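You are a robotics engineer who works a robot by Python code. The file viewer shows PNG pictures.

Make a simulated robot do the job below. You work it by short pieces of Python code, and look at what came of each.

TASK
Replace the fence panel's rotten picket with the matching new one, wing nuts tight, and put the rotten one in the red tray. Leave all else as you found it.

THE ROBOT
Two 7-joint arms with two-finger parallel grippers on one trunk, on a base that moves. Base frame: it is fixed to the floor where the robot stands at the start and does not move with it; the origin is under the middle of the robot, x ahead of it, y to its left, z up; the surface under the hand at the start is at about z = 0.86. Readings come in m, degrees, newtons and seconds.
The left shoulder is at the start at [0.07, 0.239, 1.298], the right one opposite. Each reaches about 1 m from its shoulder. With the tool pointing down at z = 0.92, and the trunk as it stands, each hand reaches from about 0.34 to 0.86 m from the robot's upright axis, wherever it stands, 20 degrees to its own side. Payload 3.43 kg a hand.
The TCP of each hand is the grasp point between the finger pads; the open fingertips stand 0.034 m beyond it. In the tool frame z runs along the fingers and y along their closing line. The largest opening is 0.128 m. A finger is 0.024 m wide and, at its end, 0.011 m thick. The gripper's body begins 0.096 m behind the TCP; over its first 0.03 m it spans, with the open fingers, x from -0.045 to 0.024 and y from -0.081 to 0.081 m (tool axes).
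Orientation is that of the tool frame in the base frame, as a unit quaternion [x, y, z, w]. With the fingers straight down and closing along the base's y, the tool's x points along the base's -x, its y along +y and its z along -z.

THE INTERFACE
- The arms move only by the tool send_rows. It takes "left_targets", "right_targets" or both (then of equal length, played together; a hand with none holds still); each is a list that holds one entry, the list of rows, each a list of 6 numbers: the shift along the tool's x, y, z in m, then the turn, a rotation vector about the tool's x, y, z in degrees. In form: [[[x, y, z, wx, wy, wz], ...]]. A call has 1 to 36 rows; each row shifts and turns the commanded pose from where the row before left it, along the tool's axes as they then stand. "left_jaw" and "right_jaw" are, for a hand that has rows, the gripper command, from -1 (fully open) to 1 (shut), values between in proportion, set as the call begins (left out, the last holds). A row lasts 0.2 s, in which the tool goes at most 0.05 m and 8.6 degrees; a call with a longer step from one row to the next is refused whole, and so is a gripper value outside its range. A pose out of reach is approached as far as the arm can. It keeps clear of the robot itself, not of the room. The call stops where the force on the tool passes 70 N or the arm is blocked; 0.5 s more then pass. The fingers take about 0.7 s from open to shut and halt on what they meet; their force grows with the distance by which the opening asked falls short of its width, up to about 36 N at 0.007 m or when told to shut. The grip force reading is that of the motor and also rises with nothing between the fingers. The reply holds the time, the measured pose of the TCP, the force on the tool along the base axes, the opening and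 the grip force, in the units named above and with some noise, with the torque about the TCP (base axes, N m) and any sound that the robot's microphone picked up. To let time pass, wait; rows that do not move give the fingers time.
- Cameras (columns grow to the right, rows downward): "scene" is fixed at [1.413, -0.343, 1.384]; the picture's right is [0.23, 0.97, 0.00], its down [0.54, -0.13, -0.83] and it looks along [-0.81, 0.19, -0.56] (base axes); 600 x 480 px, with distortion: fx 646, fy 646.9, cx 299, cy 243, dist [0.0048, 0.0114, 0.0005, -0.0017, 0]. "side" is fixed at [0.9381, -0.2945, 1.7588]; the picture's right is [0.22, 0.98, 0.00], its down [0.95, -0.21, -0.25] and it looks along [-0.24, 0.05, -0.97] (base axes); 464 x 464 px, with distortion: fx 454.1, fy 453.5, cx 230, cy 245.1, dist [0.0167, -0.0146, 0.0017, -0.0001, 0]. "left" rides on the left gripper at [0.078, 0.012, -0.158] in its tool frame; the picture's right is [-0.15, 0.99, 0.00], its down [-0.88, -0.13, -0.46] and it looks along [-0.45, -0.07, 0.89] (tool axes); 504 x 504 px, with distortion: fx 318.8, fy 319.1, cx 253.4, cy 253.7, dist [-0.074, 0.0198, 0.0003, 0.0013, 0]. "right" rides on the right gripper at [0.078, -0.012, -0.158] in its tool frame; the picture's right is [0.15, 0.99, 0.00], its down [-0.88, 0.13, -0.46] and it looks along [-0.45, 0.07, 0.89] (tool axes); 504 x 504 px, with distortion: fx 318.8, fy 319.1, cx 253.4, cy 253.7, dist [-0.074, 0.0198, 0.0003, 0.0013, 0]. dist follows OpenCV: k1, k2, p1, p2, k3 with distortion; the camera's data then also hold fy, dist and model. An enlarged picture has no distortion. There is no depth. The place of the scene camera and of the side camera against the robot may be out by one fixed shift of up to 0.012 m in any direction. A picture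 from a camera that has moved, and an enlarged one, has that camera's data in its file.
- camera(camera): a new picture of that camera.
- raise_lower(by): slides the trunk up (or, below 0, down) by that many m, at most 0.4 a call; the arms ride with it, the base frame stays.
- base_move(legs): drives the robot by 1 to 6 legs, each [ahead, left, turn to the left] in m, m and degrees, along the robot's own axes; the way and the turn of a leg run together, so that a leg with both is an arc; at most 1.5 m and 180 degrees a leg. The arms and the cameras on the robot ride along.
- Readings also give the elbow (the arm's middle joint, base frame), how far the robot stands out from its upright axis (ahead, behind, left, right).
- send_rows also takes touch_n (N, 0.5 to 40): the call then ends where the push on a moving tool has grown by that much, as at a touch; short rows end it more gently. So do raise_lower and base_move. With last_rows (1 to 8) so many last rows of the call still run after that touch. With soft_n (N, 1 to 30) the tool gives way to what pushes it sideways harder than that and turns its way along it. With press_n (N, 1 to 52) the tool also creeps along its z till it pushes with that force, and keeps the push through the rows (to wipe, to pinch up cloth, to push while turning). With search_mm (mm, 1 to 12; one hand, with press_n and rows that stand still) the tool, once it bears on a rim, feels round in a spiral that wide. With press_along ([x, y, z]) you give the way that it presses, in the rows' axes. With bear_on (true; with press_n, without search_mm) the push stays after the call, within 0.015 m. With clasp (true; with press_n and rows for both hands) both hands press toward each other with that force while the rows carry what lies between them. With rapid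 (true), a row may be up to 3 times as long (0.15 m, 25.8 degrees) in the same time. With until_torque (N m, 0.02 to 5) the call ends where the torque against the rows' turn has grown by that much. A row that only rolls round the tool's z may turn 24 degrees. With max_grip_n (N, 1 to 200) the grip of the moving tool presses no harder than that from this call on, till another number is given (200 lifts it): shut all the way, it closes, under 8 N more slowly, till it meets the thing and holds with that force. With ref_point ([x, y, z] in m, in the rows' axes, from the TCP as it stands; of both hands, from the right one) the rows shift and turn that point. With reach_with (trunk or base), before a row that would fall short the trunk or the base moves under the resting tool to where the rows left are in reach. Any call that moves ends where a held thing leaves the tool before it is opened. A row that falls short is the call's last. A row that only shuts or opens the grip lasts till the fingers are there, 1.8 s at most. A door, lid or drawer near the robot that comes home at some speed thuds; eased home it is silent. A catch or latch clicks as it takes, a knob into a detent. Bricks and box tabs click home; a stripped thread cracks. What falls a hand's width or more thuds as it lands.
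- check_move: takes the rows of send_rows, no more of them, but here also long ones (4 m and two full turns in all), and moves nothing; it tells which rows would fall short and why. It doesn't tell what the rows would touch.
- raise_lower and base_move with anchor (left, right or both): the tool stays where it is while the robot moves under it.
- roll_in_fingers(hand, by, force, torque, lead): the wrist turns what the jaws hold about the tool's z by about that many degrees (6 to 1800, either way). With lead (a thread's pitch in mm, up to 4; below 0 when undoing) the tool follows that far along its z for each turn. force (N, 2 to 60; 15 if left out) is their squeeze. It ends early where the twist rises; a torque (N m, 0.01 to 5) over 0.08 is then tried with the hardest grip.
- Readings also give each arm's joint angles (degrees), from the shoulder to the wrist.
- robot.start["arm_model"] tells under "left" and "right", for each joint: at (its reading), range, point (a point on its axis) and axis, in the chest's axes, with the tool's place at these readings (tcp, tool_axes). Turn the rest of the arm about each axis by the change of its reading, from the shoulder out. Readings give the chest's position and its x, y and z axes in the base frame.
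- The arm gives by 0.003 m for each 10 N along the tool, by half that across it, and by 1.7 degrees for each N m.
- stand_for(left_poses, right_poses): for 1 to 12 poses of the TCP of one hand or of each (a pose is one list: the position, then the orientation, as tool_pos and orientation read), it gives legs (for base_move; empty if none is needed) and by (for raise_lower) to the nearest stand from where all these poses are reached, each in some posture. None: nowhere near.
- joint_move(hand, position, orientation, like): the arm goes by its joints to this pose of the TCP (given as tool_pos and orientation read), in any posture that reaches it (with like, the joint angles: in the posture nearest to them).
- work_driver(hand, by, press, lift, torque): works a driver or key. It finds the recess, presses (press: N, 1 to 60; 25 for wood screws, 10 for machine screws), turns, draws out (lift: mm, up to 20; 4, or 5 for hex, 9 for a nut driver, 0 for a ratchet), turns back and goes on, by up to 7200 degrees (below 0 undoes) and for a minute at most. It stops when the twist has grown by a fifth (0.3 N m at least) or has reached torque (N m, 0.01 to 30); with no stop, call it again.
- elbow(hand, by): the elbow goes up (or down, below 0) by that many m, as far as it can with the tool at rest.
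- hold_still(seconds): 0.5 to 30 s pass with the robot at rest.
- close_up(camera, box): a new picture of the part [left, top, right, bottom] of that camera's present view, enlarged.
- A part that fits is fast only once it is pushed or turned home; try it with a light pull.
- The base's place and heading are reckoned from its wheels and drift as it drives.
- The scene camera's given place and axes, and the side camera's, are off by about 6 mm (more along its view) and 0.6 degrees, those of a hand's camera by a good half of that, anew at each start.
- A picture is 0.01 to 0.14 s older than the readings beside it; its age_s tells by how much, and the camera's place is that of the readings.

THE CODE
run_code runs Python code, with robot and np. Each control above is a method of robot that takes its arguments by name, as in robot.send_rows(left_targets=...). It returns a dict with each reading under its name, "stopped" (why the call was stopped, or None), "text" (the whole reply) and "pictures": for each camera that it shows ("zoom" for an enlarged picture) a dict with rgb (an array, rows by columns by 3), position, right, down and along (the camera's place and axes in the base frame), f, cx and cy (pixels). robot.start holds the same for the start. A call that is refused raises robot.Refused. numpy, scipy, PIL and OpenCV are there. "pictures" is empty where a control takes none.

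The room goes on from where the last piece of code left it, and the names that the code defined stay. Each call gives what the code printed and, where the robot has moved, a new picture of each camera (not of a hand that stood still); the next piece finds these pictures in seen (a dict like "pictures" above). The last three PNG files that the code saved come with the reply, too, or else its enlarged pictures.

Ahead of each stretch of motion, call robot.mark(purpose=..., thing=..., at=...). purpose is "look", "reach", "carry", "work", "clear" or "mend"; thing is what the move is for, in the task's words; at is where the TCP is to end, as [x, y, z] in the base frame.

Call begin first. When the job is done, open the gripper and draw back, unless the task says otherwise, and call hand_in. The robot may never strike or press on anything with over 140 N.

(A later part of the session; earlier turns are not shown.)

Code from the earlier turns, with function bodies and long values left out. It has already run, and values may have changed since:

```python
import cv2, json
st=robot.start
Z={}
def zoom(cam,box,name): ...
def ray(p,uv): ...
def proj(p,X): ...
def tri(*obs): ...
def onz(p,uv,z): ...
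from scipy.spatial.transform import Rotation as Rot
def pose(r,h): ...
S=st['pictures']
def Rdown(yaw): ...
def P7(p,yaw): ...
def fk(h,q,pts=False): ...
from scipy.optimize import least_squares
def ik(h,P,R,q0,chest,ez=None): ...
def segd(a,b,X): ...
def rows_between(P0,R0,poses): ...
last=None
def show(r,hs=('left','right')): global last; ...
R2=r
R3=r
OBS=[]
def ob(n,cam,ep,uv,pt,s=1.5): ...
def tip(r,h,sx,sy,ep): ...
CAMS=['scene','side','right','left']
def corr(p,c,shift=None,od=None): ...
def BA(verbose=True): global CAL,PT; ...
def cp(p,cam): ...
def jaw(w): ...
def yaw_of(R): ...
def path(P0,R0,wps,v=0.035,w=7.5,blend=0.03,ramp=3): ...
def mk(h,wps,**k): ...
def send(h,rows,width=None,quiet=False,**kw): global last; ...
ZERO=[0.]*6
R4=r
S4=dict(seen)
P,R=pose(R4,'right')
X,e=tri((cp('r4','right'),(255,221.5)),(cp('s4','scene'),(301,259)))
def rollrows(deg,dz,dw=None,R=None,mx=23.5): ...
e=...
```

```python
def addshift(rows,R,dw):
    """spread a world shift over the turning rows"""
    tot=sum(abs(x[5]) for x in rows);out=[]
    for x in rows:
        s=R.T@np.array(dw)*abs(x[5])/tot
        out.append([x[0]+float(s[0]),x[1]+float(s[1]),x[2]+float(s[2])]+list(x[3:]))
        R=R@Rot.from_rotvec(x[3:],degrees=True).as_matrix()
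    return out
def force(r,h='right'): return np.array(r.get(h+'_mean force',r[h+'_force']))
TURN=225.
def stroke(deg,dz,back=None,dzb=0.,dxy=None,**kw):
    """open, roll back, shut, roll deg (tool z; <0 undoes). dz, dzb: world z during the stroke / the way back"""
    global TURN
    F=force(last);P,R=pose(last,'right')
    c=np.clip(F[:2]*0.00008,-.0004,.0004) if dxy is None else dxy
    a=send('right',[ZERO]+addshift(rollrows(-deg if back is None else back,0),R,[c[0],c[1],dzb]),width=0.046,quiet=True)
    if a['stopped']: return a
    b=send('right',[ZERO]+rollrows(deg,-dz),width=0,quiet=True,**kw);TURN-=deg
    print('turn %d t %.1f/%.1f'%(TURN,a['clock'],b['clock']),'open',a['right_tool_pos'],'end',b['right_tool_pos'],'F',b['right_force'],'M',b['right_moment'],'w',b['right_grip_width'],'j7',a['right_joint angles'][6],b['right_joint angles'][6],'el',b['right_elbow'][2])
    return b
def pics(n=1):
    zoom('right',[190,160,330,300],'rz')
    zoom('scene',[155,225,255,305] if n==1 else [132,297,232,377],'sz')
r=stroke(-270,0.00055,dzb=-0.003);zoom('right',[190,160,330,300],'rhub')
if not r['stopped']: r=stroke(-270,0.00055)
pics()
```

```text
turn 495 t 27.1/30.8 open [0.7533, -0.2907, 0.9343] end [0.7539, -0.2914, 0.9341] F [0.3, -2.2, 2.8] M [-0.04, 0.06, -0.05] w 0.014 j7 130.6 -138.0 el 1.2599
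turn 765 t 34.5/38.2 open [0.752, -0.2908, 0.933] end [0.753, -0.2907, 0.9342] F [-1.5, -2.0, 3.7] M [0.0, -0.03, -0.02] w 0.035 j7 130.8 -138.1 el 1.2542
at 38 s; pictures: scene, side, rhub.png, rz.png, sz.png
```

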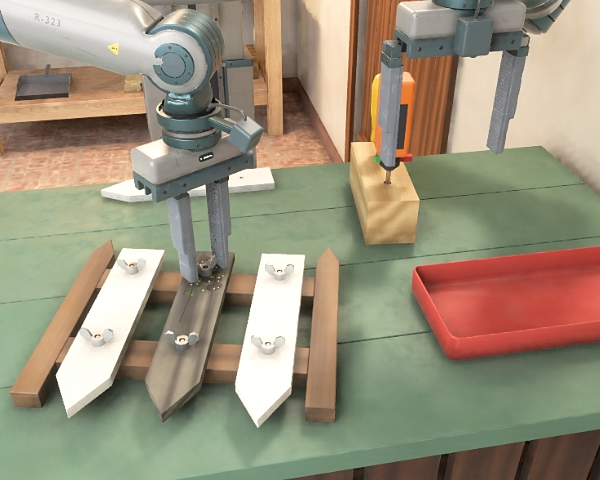

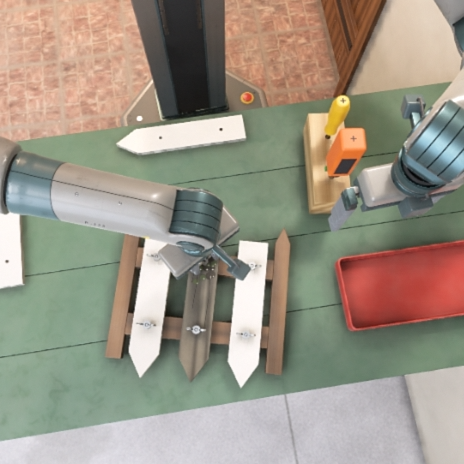

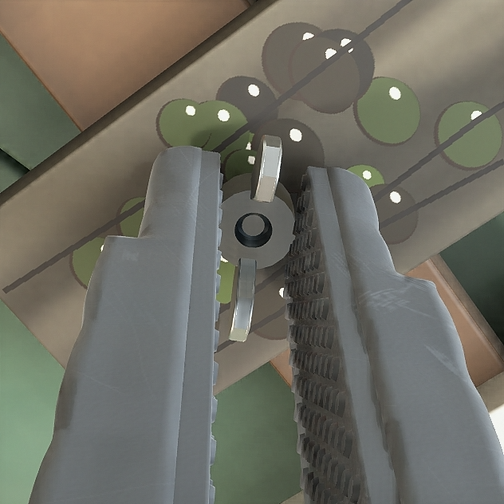

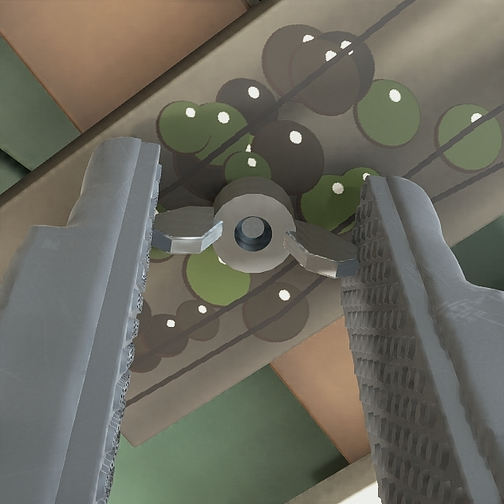

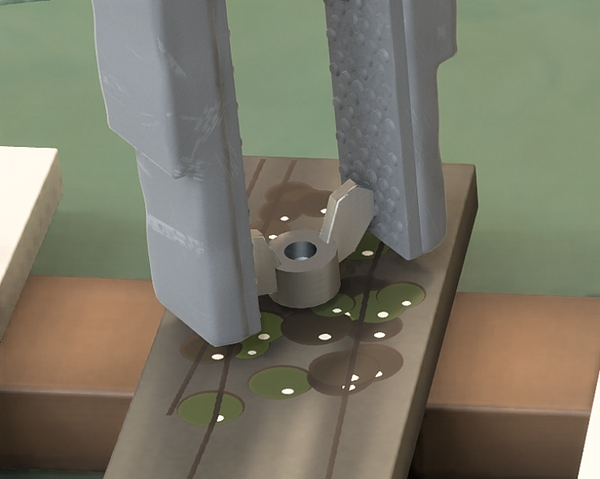

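```python
def meanF(h='right',n=12):
    rs=[robot.camera(camera='side') for i in range(n)]
    return rs
r=stroke(-270,0.0017,dzb=0.0004)
pics()
c=robot.camera(camera='side');print({k:v for k,v in c.items() if k!='pictures'})
```

```text
turn 1035 t 41.9/45.6 open [0.753, -0.2904, 0.9337] end [0.7529, -0.2904, 0.9344] F [2.5, -1.1, 0.3] M [0.02, -0.06, -0.04] w 0.0137 j7 130.8 -137.6 el 1.2589
{'stopped': None, 'text': 'taken', 'taken': ''}
at 46 s; pictures: scene, right, side, rz.png, sz.png
```

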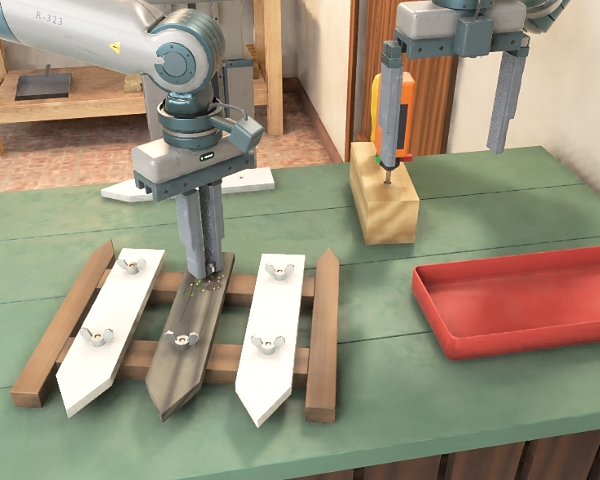

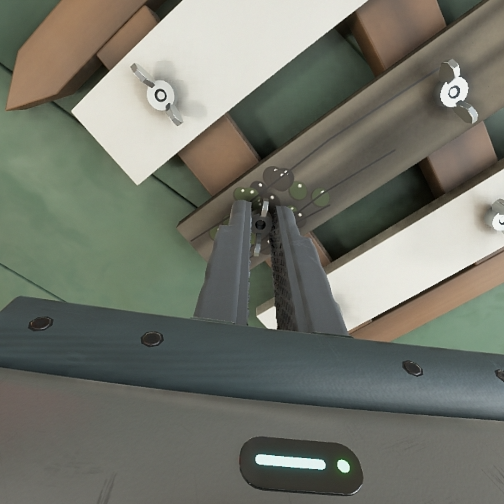

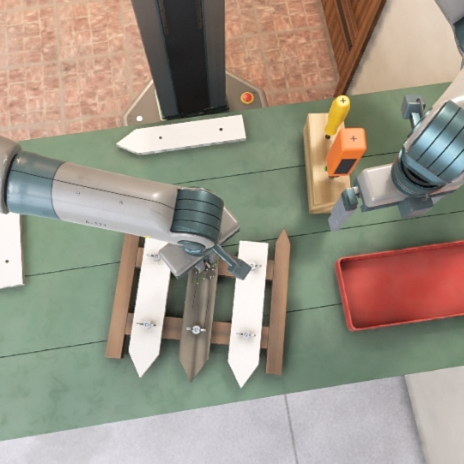

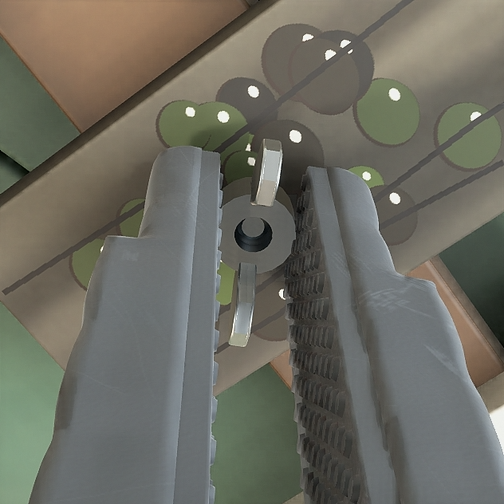

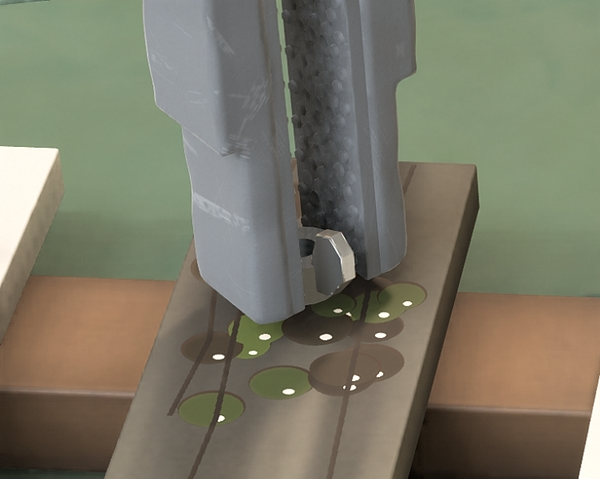

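```python
r=send('right',[[0,0,-0.0012,0,0,0],ZERO,ZERO])
pics()
```

```text
t 46.2 stopped None
right [ 0.7525 -0.2903  0.9344] yaw -152.7 z [-0.001 -0.006] F [2.6, -0.8, -1.8] M [-0.01, -0.07, -0.02] w 0.0137 36.2 q [85.3, 21.1, -102.4, 89.6, 85.1, -76.0, -137.6] el [0.6009, -0.587, 1.2571]
{'left_mean force': [-0.51, 0.04, -0.19], 'right_mean force': [2.5, -0.94, -1.79], "right joints allow a turn about the tool's z of": [310.0, -30.0], 'stops so far': 1}
at 46 s; pictures: scene, side, rz.png, sz.png
```

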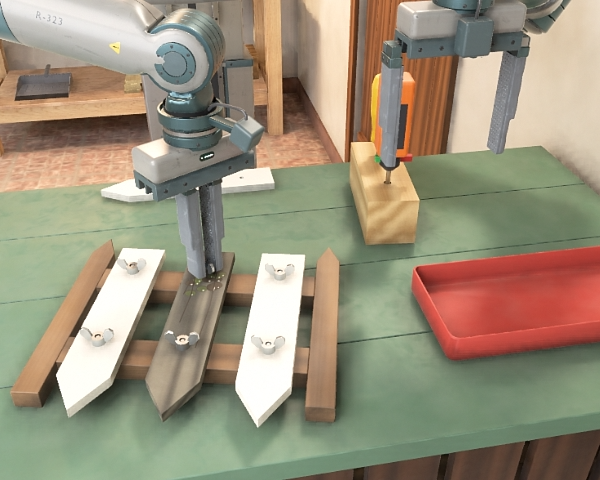

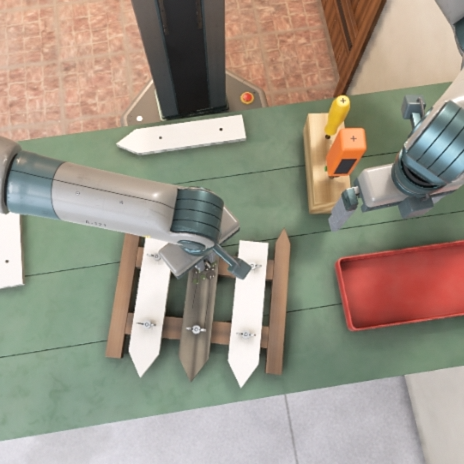

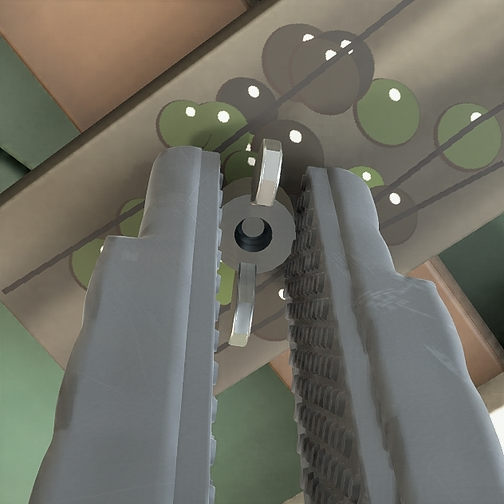

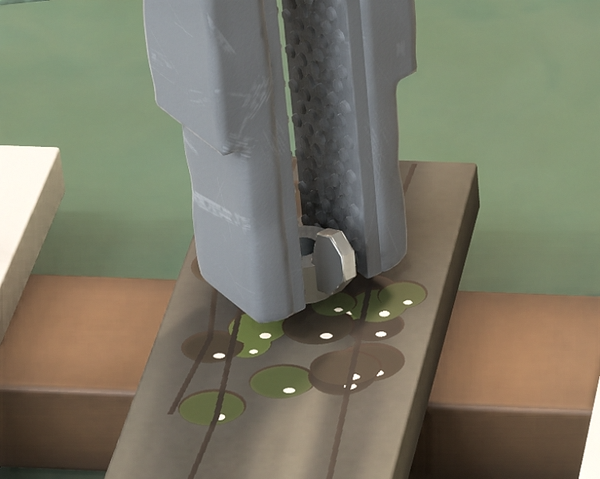

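```python
def stroke(deg,dz,back=None,dzb=0.,dxy=None,**kw):
    global TURN
    F=force(last);P,R=pose(last,'right')
    c=np.clip(F[:2]*0.00008,-.0004,.0004) if dxy is None else dxy
    a=send('right',[ZERO]+addshift(rollrows(-deg if back is None else back,0),R,[c[0],c[1],dzb]),width=0.046,quiet=True)
    if a['stopped']: return a
    b=send('right',[ZERO]+rollrows(deg,-dz)+[ZERO,ZERO],width=0,quiet=True,**kw);TURN-=deg
    print('turn %d t %.1f/%.1f'%(TURN,a['clock'],b['clock']),'open',a['right_tool_pos'],'end',b['right_tool_pos'],'F',force(b),'M',b['right_moment'],'w',b['right_grip_width'],'j7',a['right_joint angles'][6],b['right_joint angles'][6],'el',b['right_elbow'][2],{k:v for k,v in b.items() if 'sound' in k or 'heard' in k})
    return b
robot.mark(purpose='work',thing='near wing nut',at=[0.7526,-0.2912,0.94])
for i in range(3):
    r=stroke(-270,0.003,dzb=-0.00225)
    if r['stopped'] or force(r)[2]>-0.9: break
pics()
```

```text
turn 1305 t 49.9/53.8 open [0.7525, -0.2911, 0.933] end [0.7533, -0.2906, 0.9336] F [-0.78 -0.54 -4.5 ] M [0.07, -0.01, -0.04] w 0.0348 j7 130.9 -137.8 el 1.2588 {}
turn 1575 t 58.4/62.0 open [0.7528, -0.2905, 0.9332] end [0.7533, -0.2905, 0.9343] F [-0.92 -0.43 -5.08] M [-0.03, 0.01, -0.07] w 0.0138 j7 130.8 -137.5 el 1.2533 {}
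turn 1845 t 66.6/70.3 open [0.7525, -0.291, 0.9335] end [0.7528, -0.2908, 0.937] F [-0.53 -0.76 -0.03] M [-0.05, 0.03, -0.01] w 0.0349 j7 130.7 -138.0 el 1.2585 {}
at 70 s; pictures: scene, right, side, rz.png, sz.png
```

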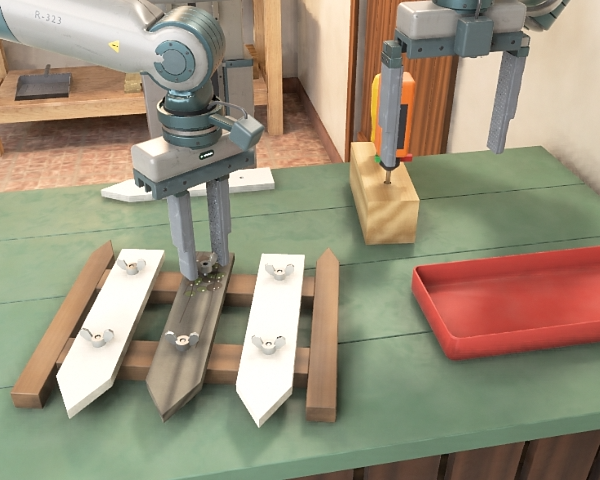

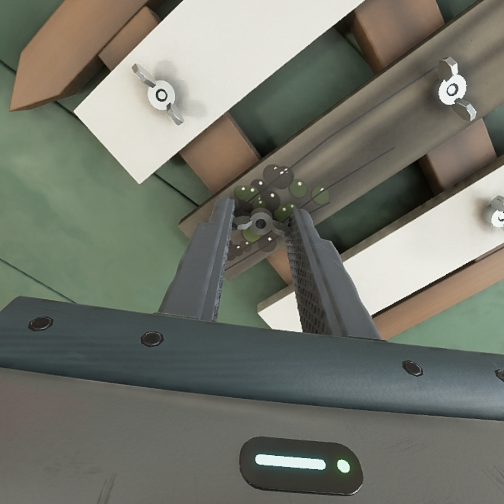

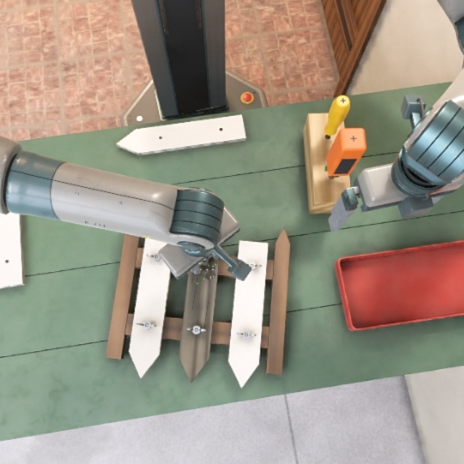

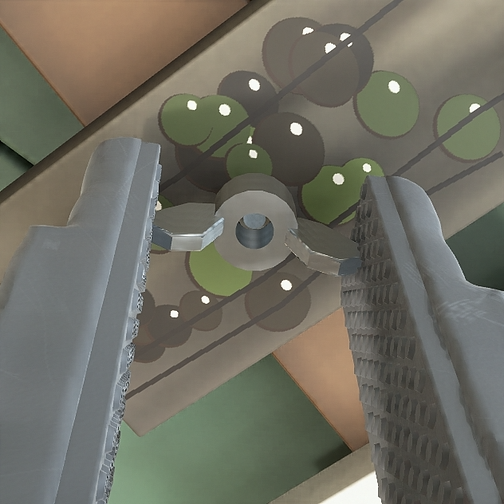

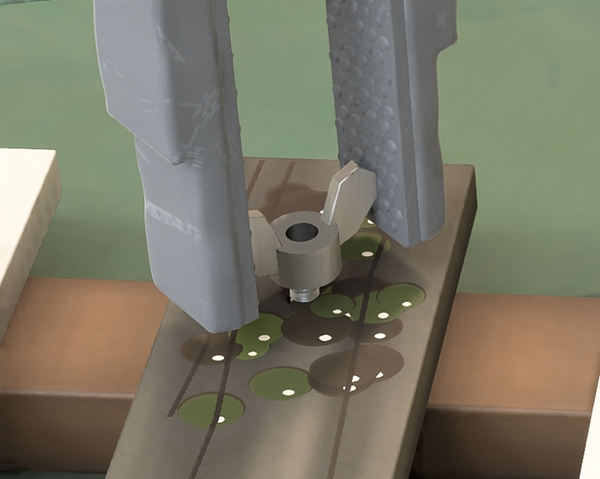

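```python
def ypath(h,wps,v=0.04,w=18,blend=0.8,ramp=2,r=None):
    """wps: list of (pos, change of yaw on that leg[, speed]). pure rolls."""
    P0,R0=pose(r or last,h)
    Q=[np.append(P0,0.)];d=[]
    for wp in wps:
        Q.append(np.append(wp[0],Q[-1][3]+wp[1]))
        d.append(max(np.linalg.norm(Q[-1][:3]-Q[-2][:3])/(wp[2] if len(wp)>2 else v),abs(wp[1])/w,1e-6))
    Q=np.array(Q);T=np.concatenate([[0],np.cumsum(d)]);L=T[-1];n=1
    while True:
        pr=np.array([min(1,(i+1)/(ramp+.5),(n-i)/(ramp+1)) for i in range(n)])
        if pr.sum()>=L:break
        n+=1
    f=lambda s:np.array([np.interp(s,T,Q[:,k]) for k in range(4)])
    rows=[];prev=Q[0];y0=yaw_of(R0)
    for s in np.cumsum(pr)/pr.sum()*L:
        b=max(0,min(blend,s,L-s));q=np.mean([f(s+x) for x in np.linspace(-b,b,9)],0)
        sh=Rdown(y0+prev[3]).T@(q[:3]-prev[:3])
        rows.append(list(map(float,sh))+[0.,0.,float(prev[3]-q[3])]);prev=q
    return rows
P,R=pose(last,'right');PARK=np.array([0.755,-0.545])
rows=ypath('right',[(P+[0,0,0.012],0,0.008),(P+[0,-0.005,0.055],-15),([PARK[0],PARK[1]+0.01,0.985],-140),([PARK[0],PARK[1],0.92],-25),([PARK[0],PARK[1],0.904],0,0.012)])
print(len(rows),robot.check_move(right_targets=[rows])['text'])
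robot.mark(purpose='carry',thing='near wing nut',at=[0.755,-0.545,0.897])
r=send('right',rows)
if not r['stopped']:
    r=send('right',[[0,0,0.0012,0,0,0]]*10,touch_n=2)
pics()
```

```text
16 every row is in reach
Traceback (most recent call last):
  File "code28", line 25, in <module>
    r=send('right',rows)
  File "code20", line 31, in send
    r=robot.send_rows(**a,**kw);last=r
Refused: row 4 steps farther than a row can; nothing moved
at 70 s; pictures: scene, side
```

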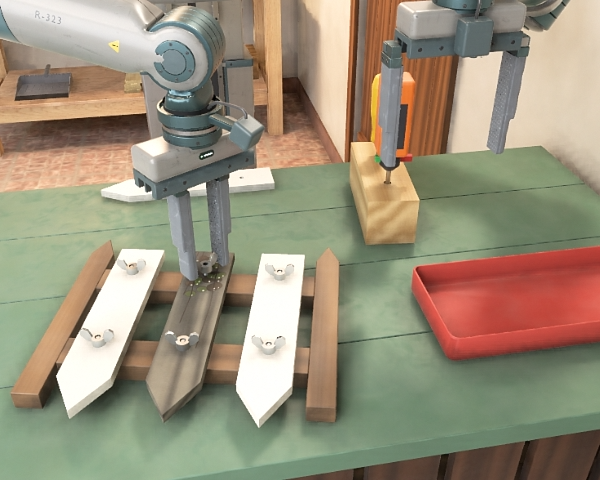

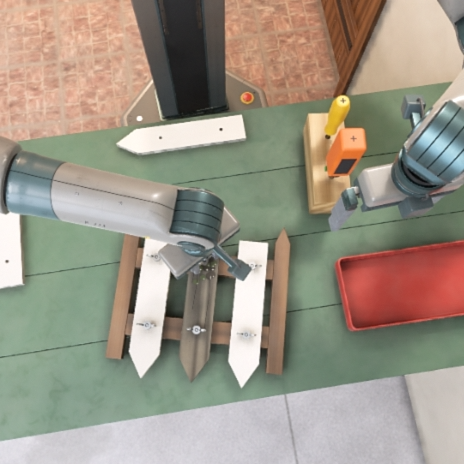

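```python
_yp=ypath
def ypath(h,wps,v=0.04,w=8.4,**k): return _yp(h,wps,v=v,w=w,**k)
P,R=pose(last,'right')
rows=ypath('right',[(P+[0,0,0.012],0,0.008),(P+[0,-0.005,0.055],-24),([PARK[0],PARK[1]+0.01,0.985],-111),([PARK[0],PARK[1],0.92],-33),([PARK[0],PARK[1],0.904],-12,0.012)])
print(len(rows))
robot.mark(purpose='carry',thing='near wing nut',at=[0.755,-0.545,0.897])
r=send('right',rows)
if not r['stopped']:
    r=send('right',[[0,0,0.0012,0,0,0]]*10,touch_n=2)
zoom('right',[190,160,330,300],'rz');zoom('scene',[155,225,255,305],'sz')
u=proj(cp(S['side'],'side'),[*PARK,0.87]);print(u)
zoom('side',[float(u[0]-40),float(u[1]-40),float(u[0]+40),float(u[1]+40)],'dz')
```

```text
25
t 76.2 stopped None
right [ 0.7551 -0.5466  0.9043] yaw 27.3 z [-0.004  0.001] F [-0.2, 0.5, -0.6] M [0.0, -0.02, -0.02] w 0.0349 36.4 q [81.5, 47.1, -101.1, 91.1, 83.6, -72.9, 18.3] el [0.5045, -0.7499, 1.2467]
{"right joints allow a turn about the tool's z of": [150.0, -190.0], 'stops so far': 1}
t 78.6 stopped stopped in row 9 (right hand): the force on the tool changed by as much as was asked; the commanded pose now lies on the row's line, as far along as the tool got
right [ 0.7537 -0.5449  0.8956] yaw 27.4 z [-0.006  0.001] F [-0.6, 1.0, 0.8] M [-0.02, 0.0, 0.0] w 0.0349 36.2 q [80.7, 46.9, -101.1, 90.7, 83.1, -72.3, 18.3] el [0.505, -0.7489, 1.2403]
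{"right joints allow a turn about the tool's z of": [150.0, -190.0], 'stops so far': 1, 'stopped in row 9 (right hand)': "the force on the tool changed by as much as was asked; the commanded pose now lies on the row's line, as far along as the tool got"}
[ 77.517  293.1579]
at 79 s; pictures: scene, right, side, rz.png, sz.png, dz.png
```

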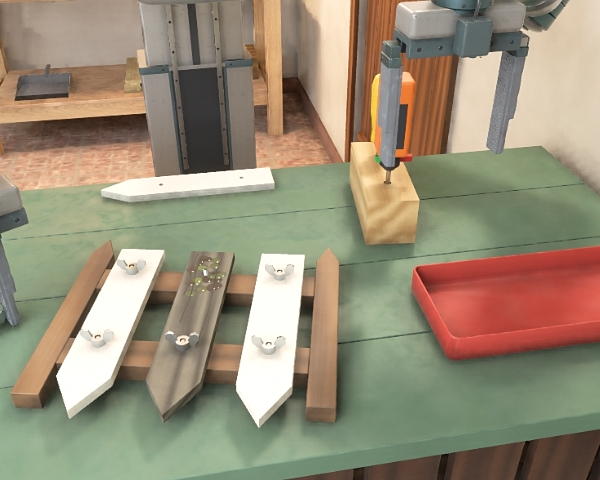

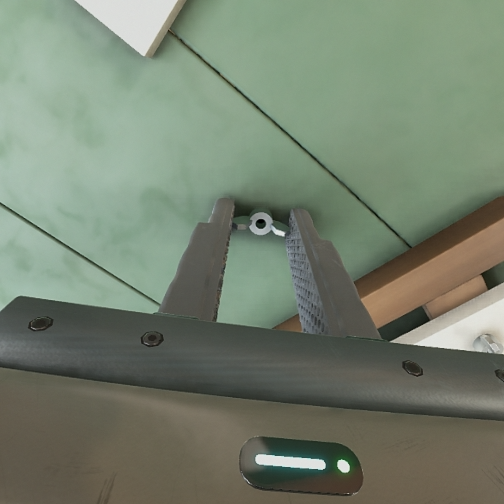

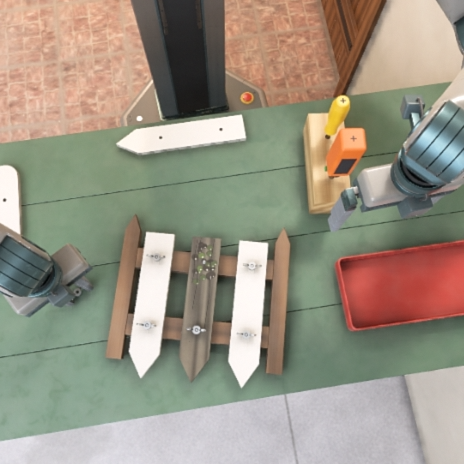

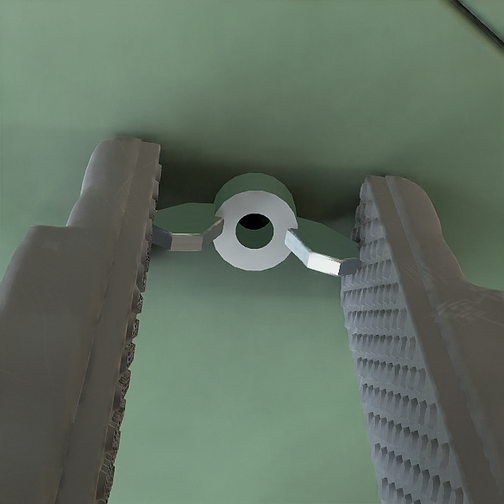

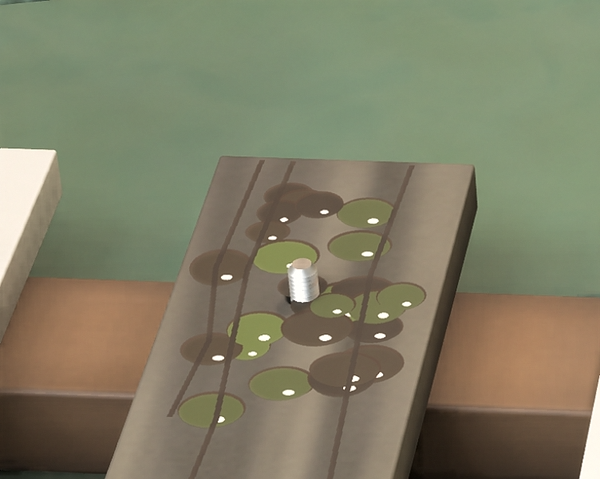

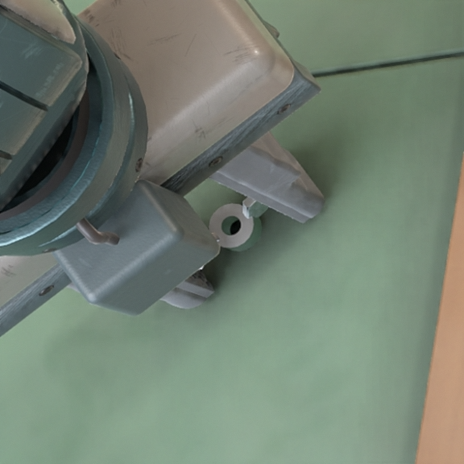

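```python
RPARK=last;Z['park_r']=Z['rz']
P,R=pose(last,'right')
robot.mark(purpose='clear',thing='near wing nut',at=[0.754,-0.545,0.96])
r=send('right',[ZERO],width=0.05,quiet=True)
zoom('right',[190,160,330,300],'park_r2');RPARK2=r
tg=np.array([0.8768,-0.3315,0.939])
rows=ypath('right',[(P+[0,0,0.025],0,0.02),(P+[0.005,0.005,0.085],-25),(tg+[0,0,0.04],-90),(tg,-20.4,0.02)])
print(len(rows),robot.check_move(right_targets=[rows])['text'])
robot.mark(purpose='reach',thing='far wing nut',at=[0.877,-0.3315,0.931])
r=send('right',rows,width=0.046)
pics(2)
```

```text
20 every row is in reach
t 84.6 stopped None
right [ 0.8788 -0.3326  0.9402] yaw -108.2 z [ 0.001 -0.004] F [0.3, -0.1, -0.3] M [0.01, -0.01, -0.01] w 0.046 0.3 q [82.8, 14.9, -96.3, 58.1, 88.1, -79.4, 152.1] el [0.6087, -0.5383, 1.2445]
{"right joints allow a turn about the tool's z of": [20.0, -320.0], 'stops so far': 1}
at 85 s; pictures: scene, right, side, park_r2.png, rz.png, sz.png
```

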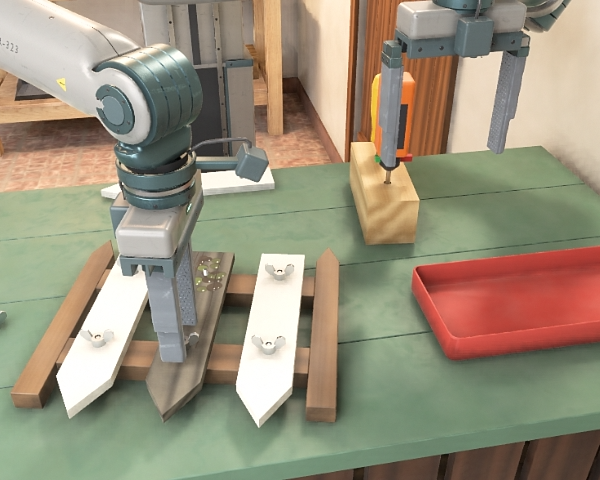

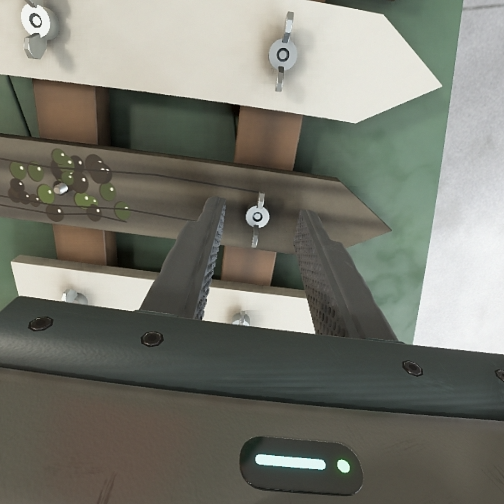

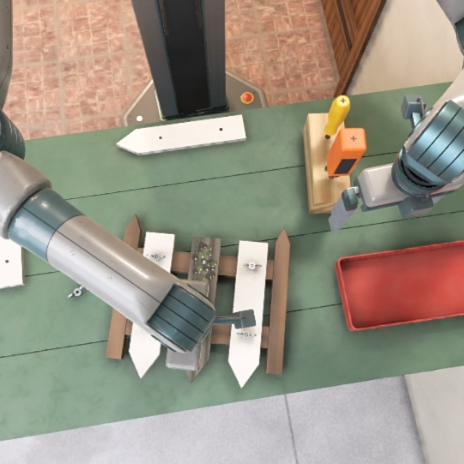

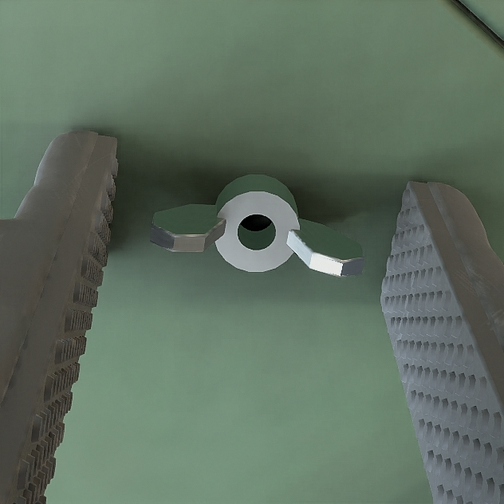

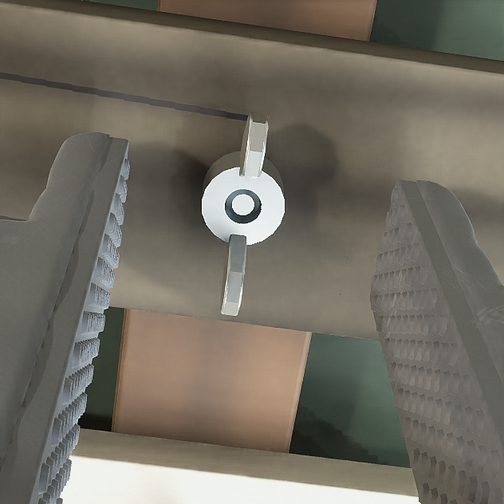

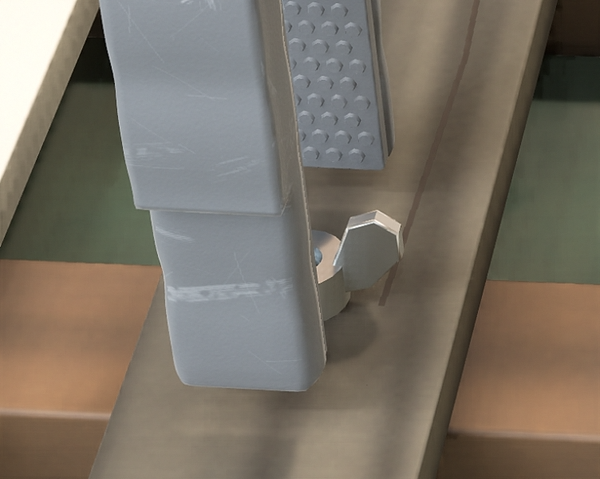

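```python
def rel(n,uv,z,r=None,h='right'):
    p=cp(n,h);o,d=ray(p,uv);X=o+d*(z-o[2])/d[2];P,R=pose(r or last,h);return X,(R.T@(X-P))*1000
print(rel('rz',(243,206),0.9025))
print('ref r4',rel('r4',(255,221.5),0.9029,R4))
print('ref park',rel('park_r',(254.5,231),0.869,RPARK),rel('park_r2',(257,232),0.869,RPARK2))
print('stud1',rel(seen['right'],(57,190),0.9018))
print('a2',rel(seen['right'],(283,55),0.9025),'a1',rel(seen['right'],(36,21),0.9025))
```

```text
(array([ 0.8762, -0.3303,  0.9025]), array([ 1.5117, -3.232 , 37.6877]))
ref r4 (array([ 0.7526, -0.2911,  0.9029]), array([ 0.3628,  0.8491, 33.0972]))
ref park (array([ 0.7536, -0.5447,  0.869 ]), array([-0.0816,  0.1139, 26.6005])) (array([ 0.7534, -0.5448,  0.869 ]), array([ 0.0032,  0.4834, 26.3022]))
stud1 (array([ 0.7531, -0.2903,  0.9018]), array([   1.0315, -132.7581,   38.1216]))
a2 (array([ 0.9043, -0.2429,  0.9025]), array([93.3526, -3.8978, 37.3221])) a1 (array([ 0.7808, -0.2034,  0.9025]), array([  92.1937, -133.5351,   37.0584]))
at 85 s; pictures: none, as the robot has not moved
```

```python
d=np.array([0.0015,-0.0033,0.0085])
r=send('right',[list(d*.55)+[0,0,0],list(d*.45)+[0,0,0]])
def findhole(p,guess,rad=19,win=22):
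    g=cv2.GaussianBlur(cv2.cvtColor(p['rgb'],cv2.COLOR_RGB2GRAY).astype(np.float32),(0,0),1.0)
    from scipy.ndimage import map_coordinates as mc
    th=np.linspace(0,2*np.pi,72,endpoint=False);best=(-1e9,)
    for R_ in (rad-1,rad,rad+1):
        U,V=np.meshgrid(np.arange(guess[0]-win,guess[0]+win,.5),np.arange(guess[1]-win,guess[1]+win,.5))
        f=lambda rr:mc(g,[V[...,None]+rr*np.sin(th),U[...,None]+rr*np.cos(th)],order=1)
        o,i=f(R_+2),f(R_-2)
        s=np.sqrt(np.abs(o-i)).mean(-1)-0.1*o.std(-1)-0.1*f(R_+7).std(-1)
        k=np.unravel_index(s.argmax(),s.shape)
        if s[k]>best[0]:best=(s[k],U[k],V[k],R_)
    return best
zoom('right',[190,160,330,300],'rz0');b=findhole(Z['rz0'],(254,228));X,e=rel('rz0',b[1:3],0.9025);print(b,X,e)
if np.abs(e[:2]).max()<1.0:
    robot.mark(purpose='work',thing='far wing nut',at=[0.8762,-0.3303,0.937])
    r=send('right',[ZERO,[0,0,0,0,0,-6],[0,0,0,0,0,-9]],width=0,until_torque=1.0);TURN=15
    pics(2)
```

```text
t 85.5 stopped None
right [ 0.875  -0.3288  0.93  ] yaw -108.2 z [ 0.001 -0.004] F [-0.8, 0.0, -0.8] M [0.0, -0.03, 0.0] w 0.046 0.1 q [82.1, 14.6, -96.4, 58.1, 87.6, -78.8, 152.5] el [0.6111, -0.534, 1.2355]
{"right joints allow a turn about the tool's z of": [20.0, -320.0], 'stops so far': 1}
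(np.float32(10.278304), np.float64(260.5), np.float64(241.5), 19) [ 0.8773 -0.3324  0.9025] [-2.576   3.239  27.5172]
at 86 s; pictures: scene, right, side, rz0.png
```

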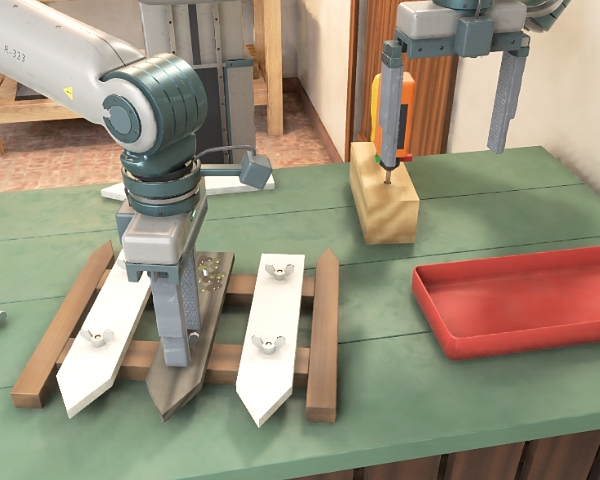

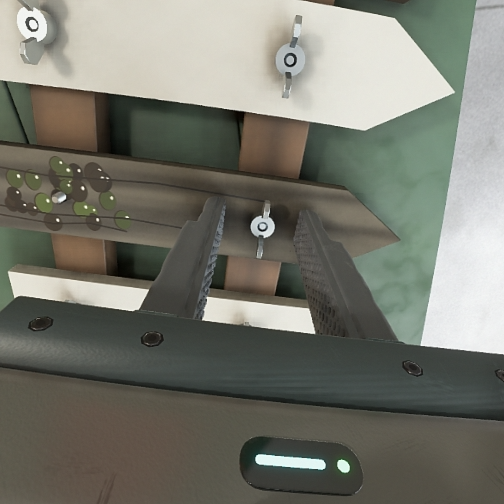

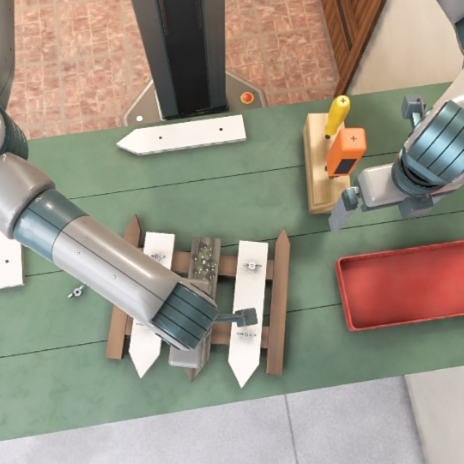

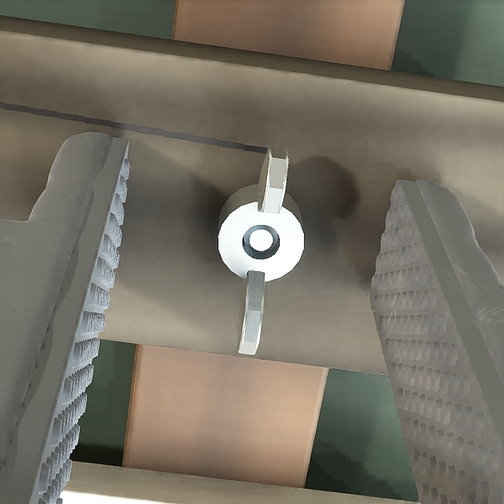

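```python
def camtool(p,r,h):
    P,R=pose(r,h);return R.T@(p['position']-P),R.T@np.stack([p['right'],p['down'],p['along']],1)
ref=camtool(Z['r4'],R4,'right')
for n,rr in (('right_new',st),('r3_all',R3),('r4',R4),('park_r',RPARK),('park_r2',RPARK2),('rz0',last)):
    t,Rc=camtool(Z[n],rr,'right');print(n,(t*1000).round(1),Rot.from_matrix(ref[1].T@Rc).as_rotvec(degrees=True).round(2))
for rr in (st,R3,R4,RPARK,last):
    if 'right' in rr['pictures']:
        t,Rc=camtool(rr['pictures']['right'],rr,'right');print('own',(t*1000).round(1),Rot.from_matrix(ref[1].T@Rc).as_rotvec(degrees=True).round(2))
for i in range(3):
    p=robot.close_up(camera='right',box=[190,160,330,300])['pictures']['zoom'];print(p['position'],p['along'],findhole(p,(254,235)))
```

```text
right_new [  76.3  -10.1 -158.1] [ 0.04 -0.28  0.03]
r3_all [  77.6  -12.9 -157.8] [ 0.08 -0.06 -0.18]
r4 [  77.7  -11.2 -157.8] [ 0. -0.  0.]
park_r [  77.2  -11.1 -159. ] [-0.04 -0.16 -0.08]
park_r2 [  77.2  -11.4 -159.1] [-0.02 -0.11 -0.04]
rz0 [  76.6   -9.4 -159.4] [ 0.06 -0.15 -0.18]
own [  76.3  -10.1 -158.1] [ 0.04 -0.28  0.03]
[ 0.8899 -0.2524  1.0891] [-0.0783 -0.4518 -0.8887] (np.float32(9.734872), np.float64(260.5), np.float64(241.5), 19)
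[ 0.8899 -0.2524  1.0891] [-0.0783 -0.4518 -0.8887] (np.float32(9.700123), np.float64(260.5), np.float64(241.5), 19)
[ 0.8899 -0.2524  1.0891] [-0.0783 -0.4518 -0.8887] (np.float32(10.027287), np.float64(260.5), np.float64(241.5), 19)
at 86 s; pictures: 116_zoom.png, 117_zoom.png, 118_zoom.png
```

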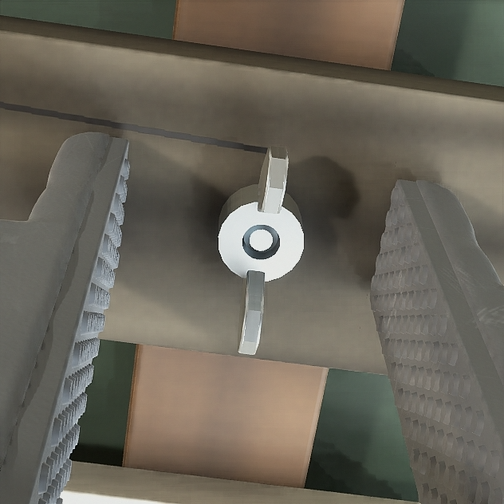

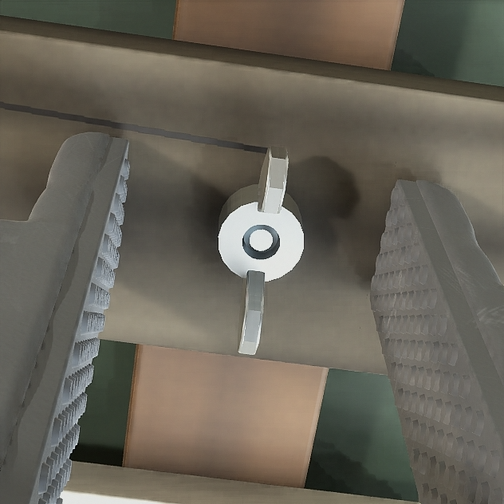

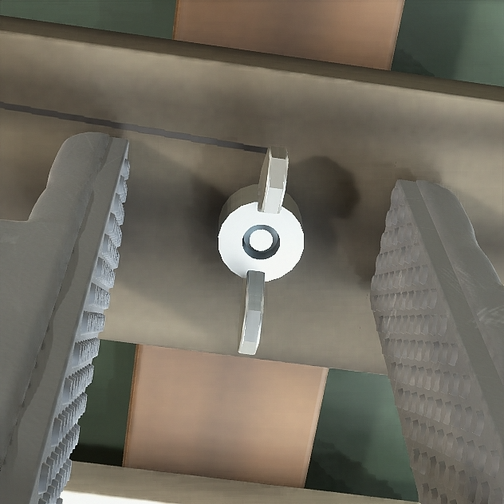

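```python
R6=last
def ortho(M):
    u,_,v=np.linalg.svd(M);return u@v
NOM={'right':(np.array([.078,-.012,-.158]),ortho(np.mean([camtool(Z[n],rr,'right')[1] for n,rr in (('right_new',st),('r3_all',R3),('r4',R4),('park_r',RPARK),('park_r2',RPARK2),('rz0',R6))],0)))}
M=np.diag([1,-1,1]);NOM['left']=(M@NOM['right'][0],M@NOM['right'][1]@np.diag([-1,1,1]))
print(NOM['right'][1].T,camtool(S['left'],st,'left')[1].T,NOM['left'][1].T)
# views: key -> (hand, P, R, epoch); observation: (pic, cam, viewkey, uv, point, sigma)
VIEW={};O2=[]
def view(key,h,r,ep=2,pic=None):
    P,R=pose(r,h)
    if pic is not None:
        R2_=ortho(np.stack([pic['right'],pic['down'],pic['along']],1))@NOM[h][1].T;P2=pic['position']-R2_@NOM[h][0]
        P=(P+P2)/2;R=ortho(R+R2_)
    VIEW[key]=(h,P,R,ep)
view('r0','right',st,0,Z['right_new']);view('l0','left',st,0,Z['left_f']);view('r2','right',R2,2,Z['right_panel']);view('l2','left',R2,2,Z['left_panel'])
view('r3','right',R3,2,Z['r3_all']);view('r4','right',R4,2,Z['r4'])
vk={id(Z[n]):k for n,k in dict(right_new='r0',left_f='l0',right_panel='r2',left_panel='l2',r3_all='r3',r3_n1='r3',r3_fl='r3',r3_fr='r3',r4='r4').items()};vk[id(S4['right'])]='r4'
for p,cam,ep,uv,pt,s in OBS:
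    if not isinstance(pt,str):
        if tuple(uv)==(191,235): continue
        k=min(VIEW,key=lambda k:np.linalg.norm(VIEW[k][1]-pt[1]));pt=(k,pt[3],pt[4],pt[5])
    O2.append((p,cam,vk.get(id(p)),uv,pt,s))
def o2(n,cam,k,uv,pt,s=1.5): O2.append((Z[n] if isinstance(n,str) else n,cam,k,np.array(uv,float),pt,s))
def handcam(p,h,P,R,c):
    t,Rc=NOM[h];t=t+Rc@c[:3];Rc=R@Rc@Rot.from_rotvec(c[3:]).as_matrix()
    q=dict(p);q.update(position=P+R@t,right=Rc[:,0],down=Rc[:,1],along=Rc[:,2]);return q
def BA2(verbose=True):
    global CAL,PT,VP
    names=sorted({o[4] for o in O2 if isinstance(o[4],str)});ks=list(VIEW);nv=len(ks)
    X0=np.array([PT[n] if n in PT else tri(*[(o[0],o[3]) for o in O2 if o[4]==n])[0] for n in names])
    def unpack(x):
        od=x[27:30];Ro=Rot.from_euler('z',od[2]).as_matrix();V={}
        for k,d in zip(ks,x[32:32+6*nv].reshape(-1,6)):
            h,P,R,ep=VIEW[k];P=P+d[:3];R=Rot.from_rotvec(d[3:]).as_matrix()@R
            if ep==0:P=Ro@P+[od[0],od[1],0];R=Ro@R
            V[k]=(P,R)
        return dict(zip(CAMS,x[:24].reshape(4,6))),x[24:27],od,x[30:32],V,dict(zip(names,x[32+6*nv:].reshape(-1,3)))
    def f(x,det=False):
        C,sh,od,tp,V,X=unpack(x);e=[];cache={}
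        for p,cam,k,uv,pt,s in O2:
            if id(p) not in cache: cache[id(p)]=corr(p,C[cam],sh) if cam in('scene','side') else handcam(p,cam,*V[k],C[cam])
            W=X[pt] if isinstance(pt,str) else V[pt[0]][0]+V[pt[0]][1]@np.array([pt[1]*.012,pt[2]*(pt[3]/2+tp[0]),.034+tp[1]])
            e.append((proj(cache[id(p)],W)-uv)/s)
        if det:return e
        for c in CAMS:
            k=1 if c in('scene','side') else .55
            e.append(C[c][:3]/(np.array([.005,.005,.007])*k));e.append(C[c][3:]/np.radians(.5*k))
        e+=[sh/.007,od/np.array([.005,.005,.01]),tp/np.array([.002,.0005]),(x[32:32+6*nv].reshape(-1,6)/np.array([.0004]*3+[.0015]*3)).ravel()]
        return np.concatenate(e)
    s=least_squares(f,np.concatenate([np.zeros(32+6*nv),X0.ravel()]),x_scale=0.003,max_nfev=15)
    C,sh,od,tp,VP,PT=unpack(s.x);CAL=dict(C=C,sh=sh,od=od,tp=tp)
    for c in CAMS: print(c,(C[c][:3]*1000).round(1),np.degrees(C[c][3:]).round(2))
    print('sh',sh,'od',od,'tp',tp)
    for n in names: print(n,PT[n])
    for o,e in zip(O2,f(s.x,True)):
        if np.abs(e).max()>1.5: print('res',o[1],o[3],o[4],e.round(1))
BA2()
def relt(p,uv,zt,h='right'):
    if isinstance(p,str):p=Z[p]
    o,d=ray(handcam(p,h,np.zeros(3),np.eye(3),CAL['C'][h]),uv);return (o+d*(zt-o[2])/d[2])*1000
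print('r4',relt('r4',(255,221.5),0.033),'r5',relt('r4',(253,222),0.033),'park',relt('park_r',(254.5,231),0.0265))
print('before',relt('rz',(243,206),0.0367),'now',relt('rz0',(260.5,241.5),0.0282))
```

```text
[[ 0.1466  0.9892  0.0013]
 [-0.8806  0.1311 -0.4554]
 [-0.4507  0.0656  0.8903]] [[-0.1455  0.9893  0.001 ]
 [-0.8796 -0.1289 -0.4578]
 [-0.4528 -0.0676  0.8891]] [[-0.1466  0.9892 -0.0013]
 [-0.8806 -0.1311 -0.4554]
 [-0.4507 -0.0656  0.8903]]
scene [-0.5  1.3 10.4] [0.25 0.32 0.35]
side [ 4.1  3.5 -2.2] [-0.15  0.12 -0.17]
right [-2.7  3.4  2.9] [-0.04 -0.28 -0.25]
left [-1.3  2.5  2.5] [-0.2   0.05  0.1 ]
sh [ 0.0016  0.0071 -0.0075] od [-0.0003  0.0028  0.0011] tp [ 0.0009 -0.    ]
a1 [ 0.7244 -0.3785  0.9026]
a2 [ 0.848  -0.4186  0.9028]
acL [ 0.6687 -0.3894  0.8938]
acR [ 0.6859 -0.3362  0.8938]
b1 [ 0.7806 -0.2034  0.903 ]
b2 [ 0.9049 -0.2437  0.9032]
bcL [ 0.7257 -0.2149  0.8937]
bcR [ 0.7422 -0.1617  0.8937]
h1 [ 0.4707 -0.1983  0.8719]
h2 [ 0.4627 -0.3279  0.8717]
n1 [ 0.7528 -0.291   0.9028]
n2 [ 0.8767 -0.3311  0.9026]
nb1 [ 0.4463 -0.1471  0.8719]
nb2 [ 0.5011 -0.1503  0.8713]
ntip [ 0.4568 -0.4221  0.8713]
rcL [ 0.6974 -0.302   0.8935]
rcR [ 0.7143 -0.2494  0.8937]
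res right [379. 299.] ('r4', -1, 1, 0.0474) [-2.1  0.8]
r4 [ 0.6075  0.2673 33.    ] r5 [ 0.4595 -0.0704 33.    ] park [ 1.3502 -0.0274 26.5   ]
before [ 1.8162 -2.0737 36.7   ] now [-1.1075  1.4557 28.2   ]
at 86 s; pictures: none, as the robot has not moved
```

```python
robot.mark(purpose='work',thing='far wing nut',at=[0.8767,-0.3311,0.937])
r=send('right',[[-0.0014,0.0014,0,0,0,0]],width=0.024,quiet=True)
zoom('right',[190,160,330,300],'rz0');b=findhole(Z['rz0'],(254,230));e=relt('rz0',b[1:3],0.0282);print(b,e)
if np.abs(e[:2]-[0.4,0]).max()<0.9:
    r=send('right',[ZERO,[0,0,0,0,0,-6],[0,0,0,0,0,-9]],width=0,until_torque=1.0);TURN=15
    pics(2)
```

```text
(np.float32(7.194064), np.float64(254.0), np.float64(233.5), 18) [ 0.2072  0.09   28.2   ]
t 87.7 stopped None
right [ 0.8772 -0.3312  0.9295] yaw -93.4 z [-0.    -0.003] F [2.7, 0.0, -0.1] M [0.03, -0.05, -0.08] w 0.0137 35.8 q [81.9, 14.7, -95.8, 58.1, 87.0, -79.2, 137.7] el [0.614, -0.5376, 1.2365]
{"right joints allow a turn about the tool's z of": [30.0, -300.0], 'stops so far': 1}
at 88 s; pictures: scene, right, side, rz0.png, rz.png, sz.png
```

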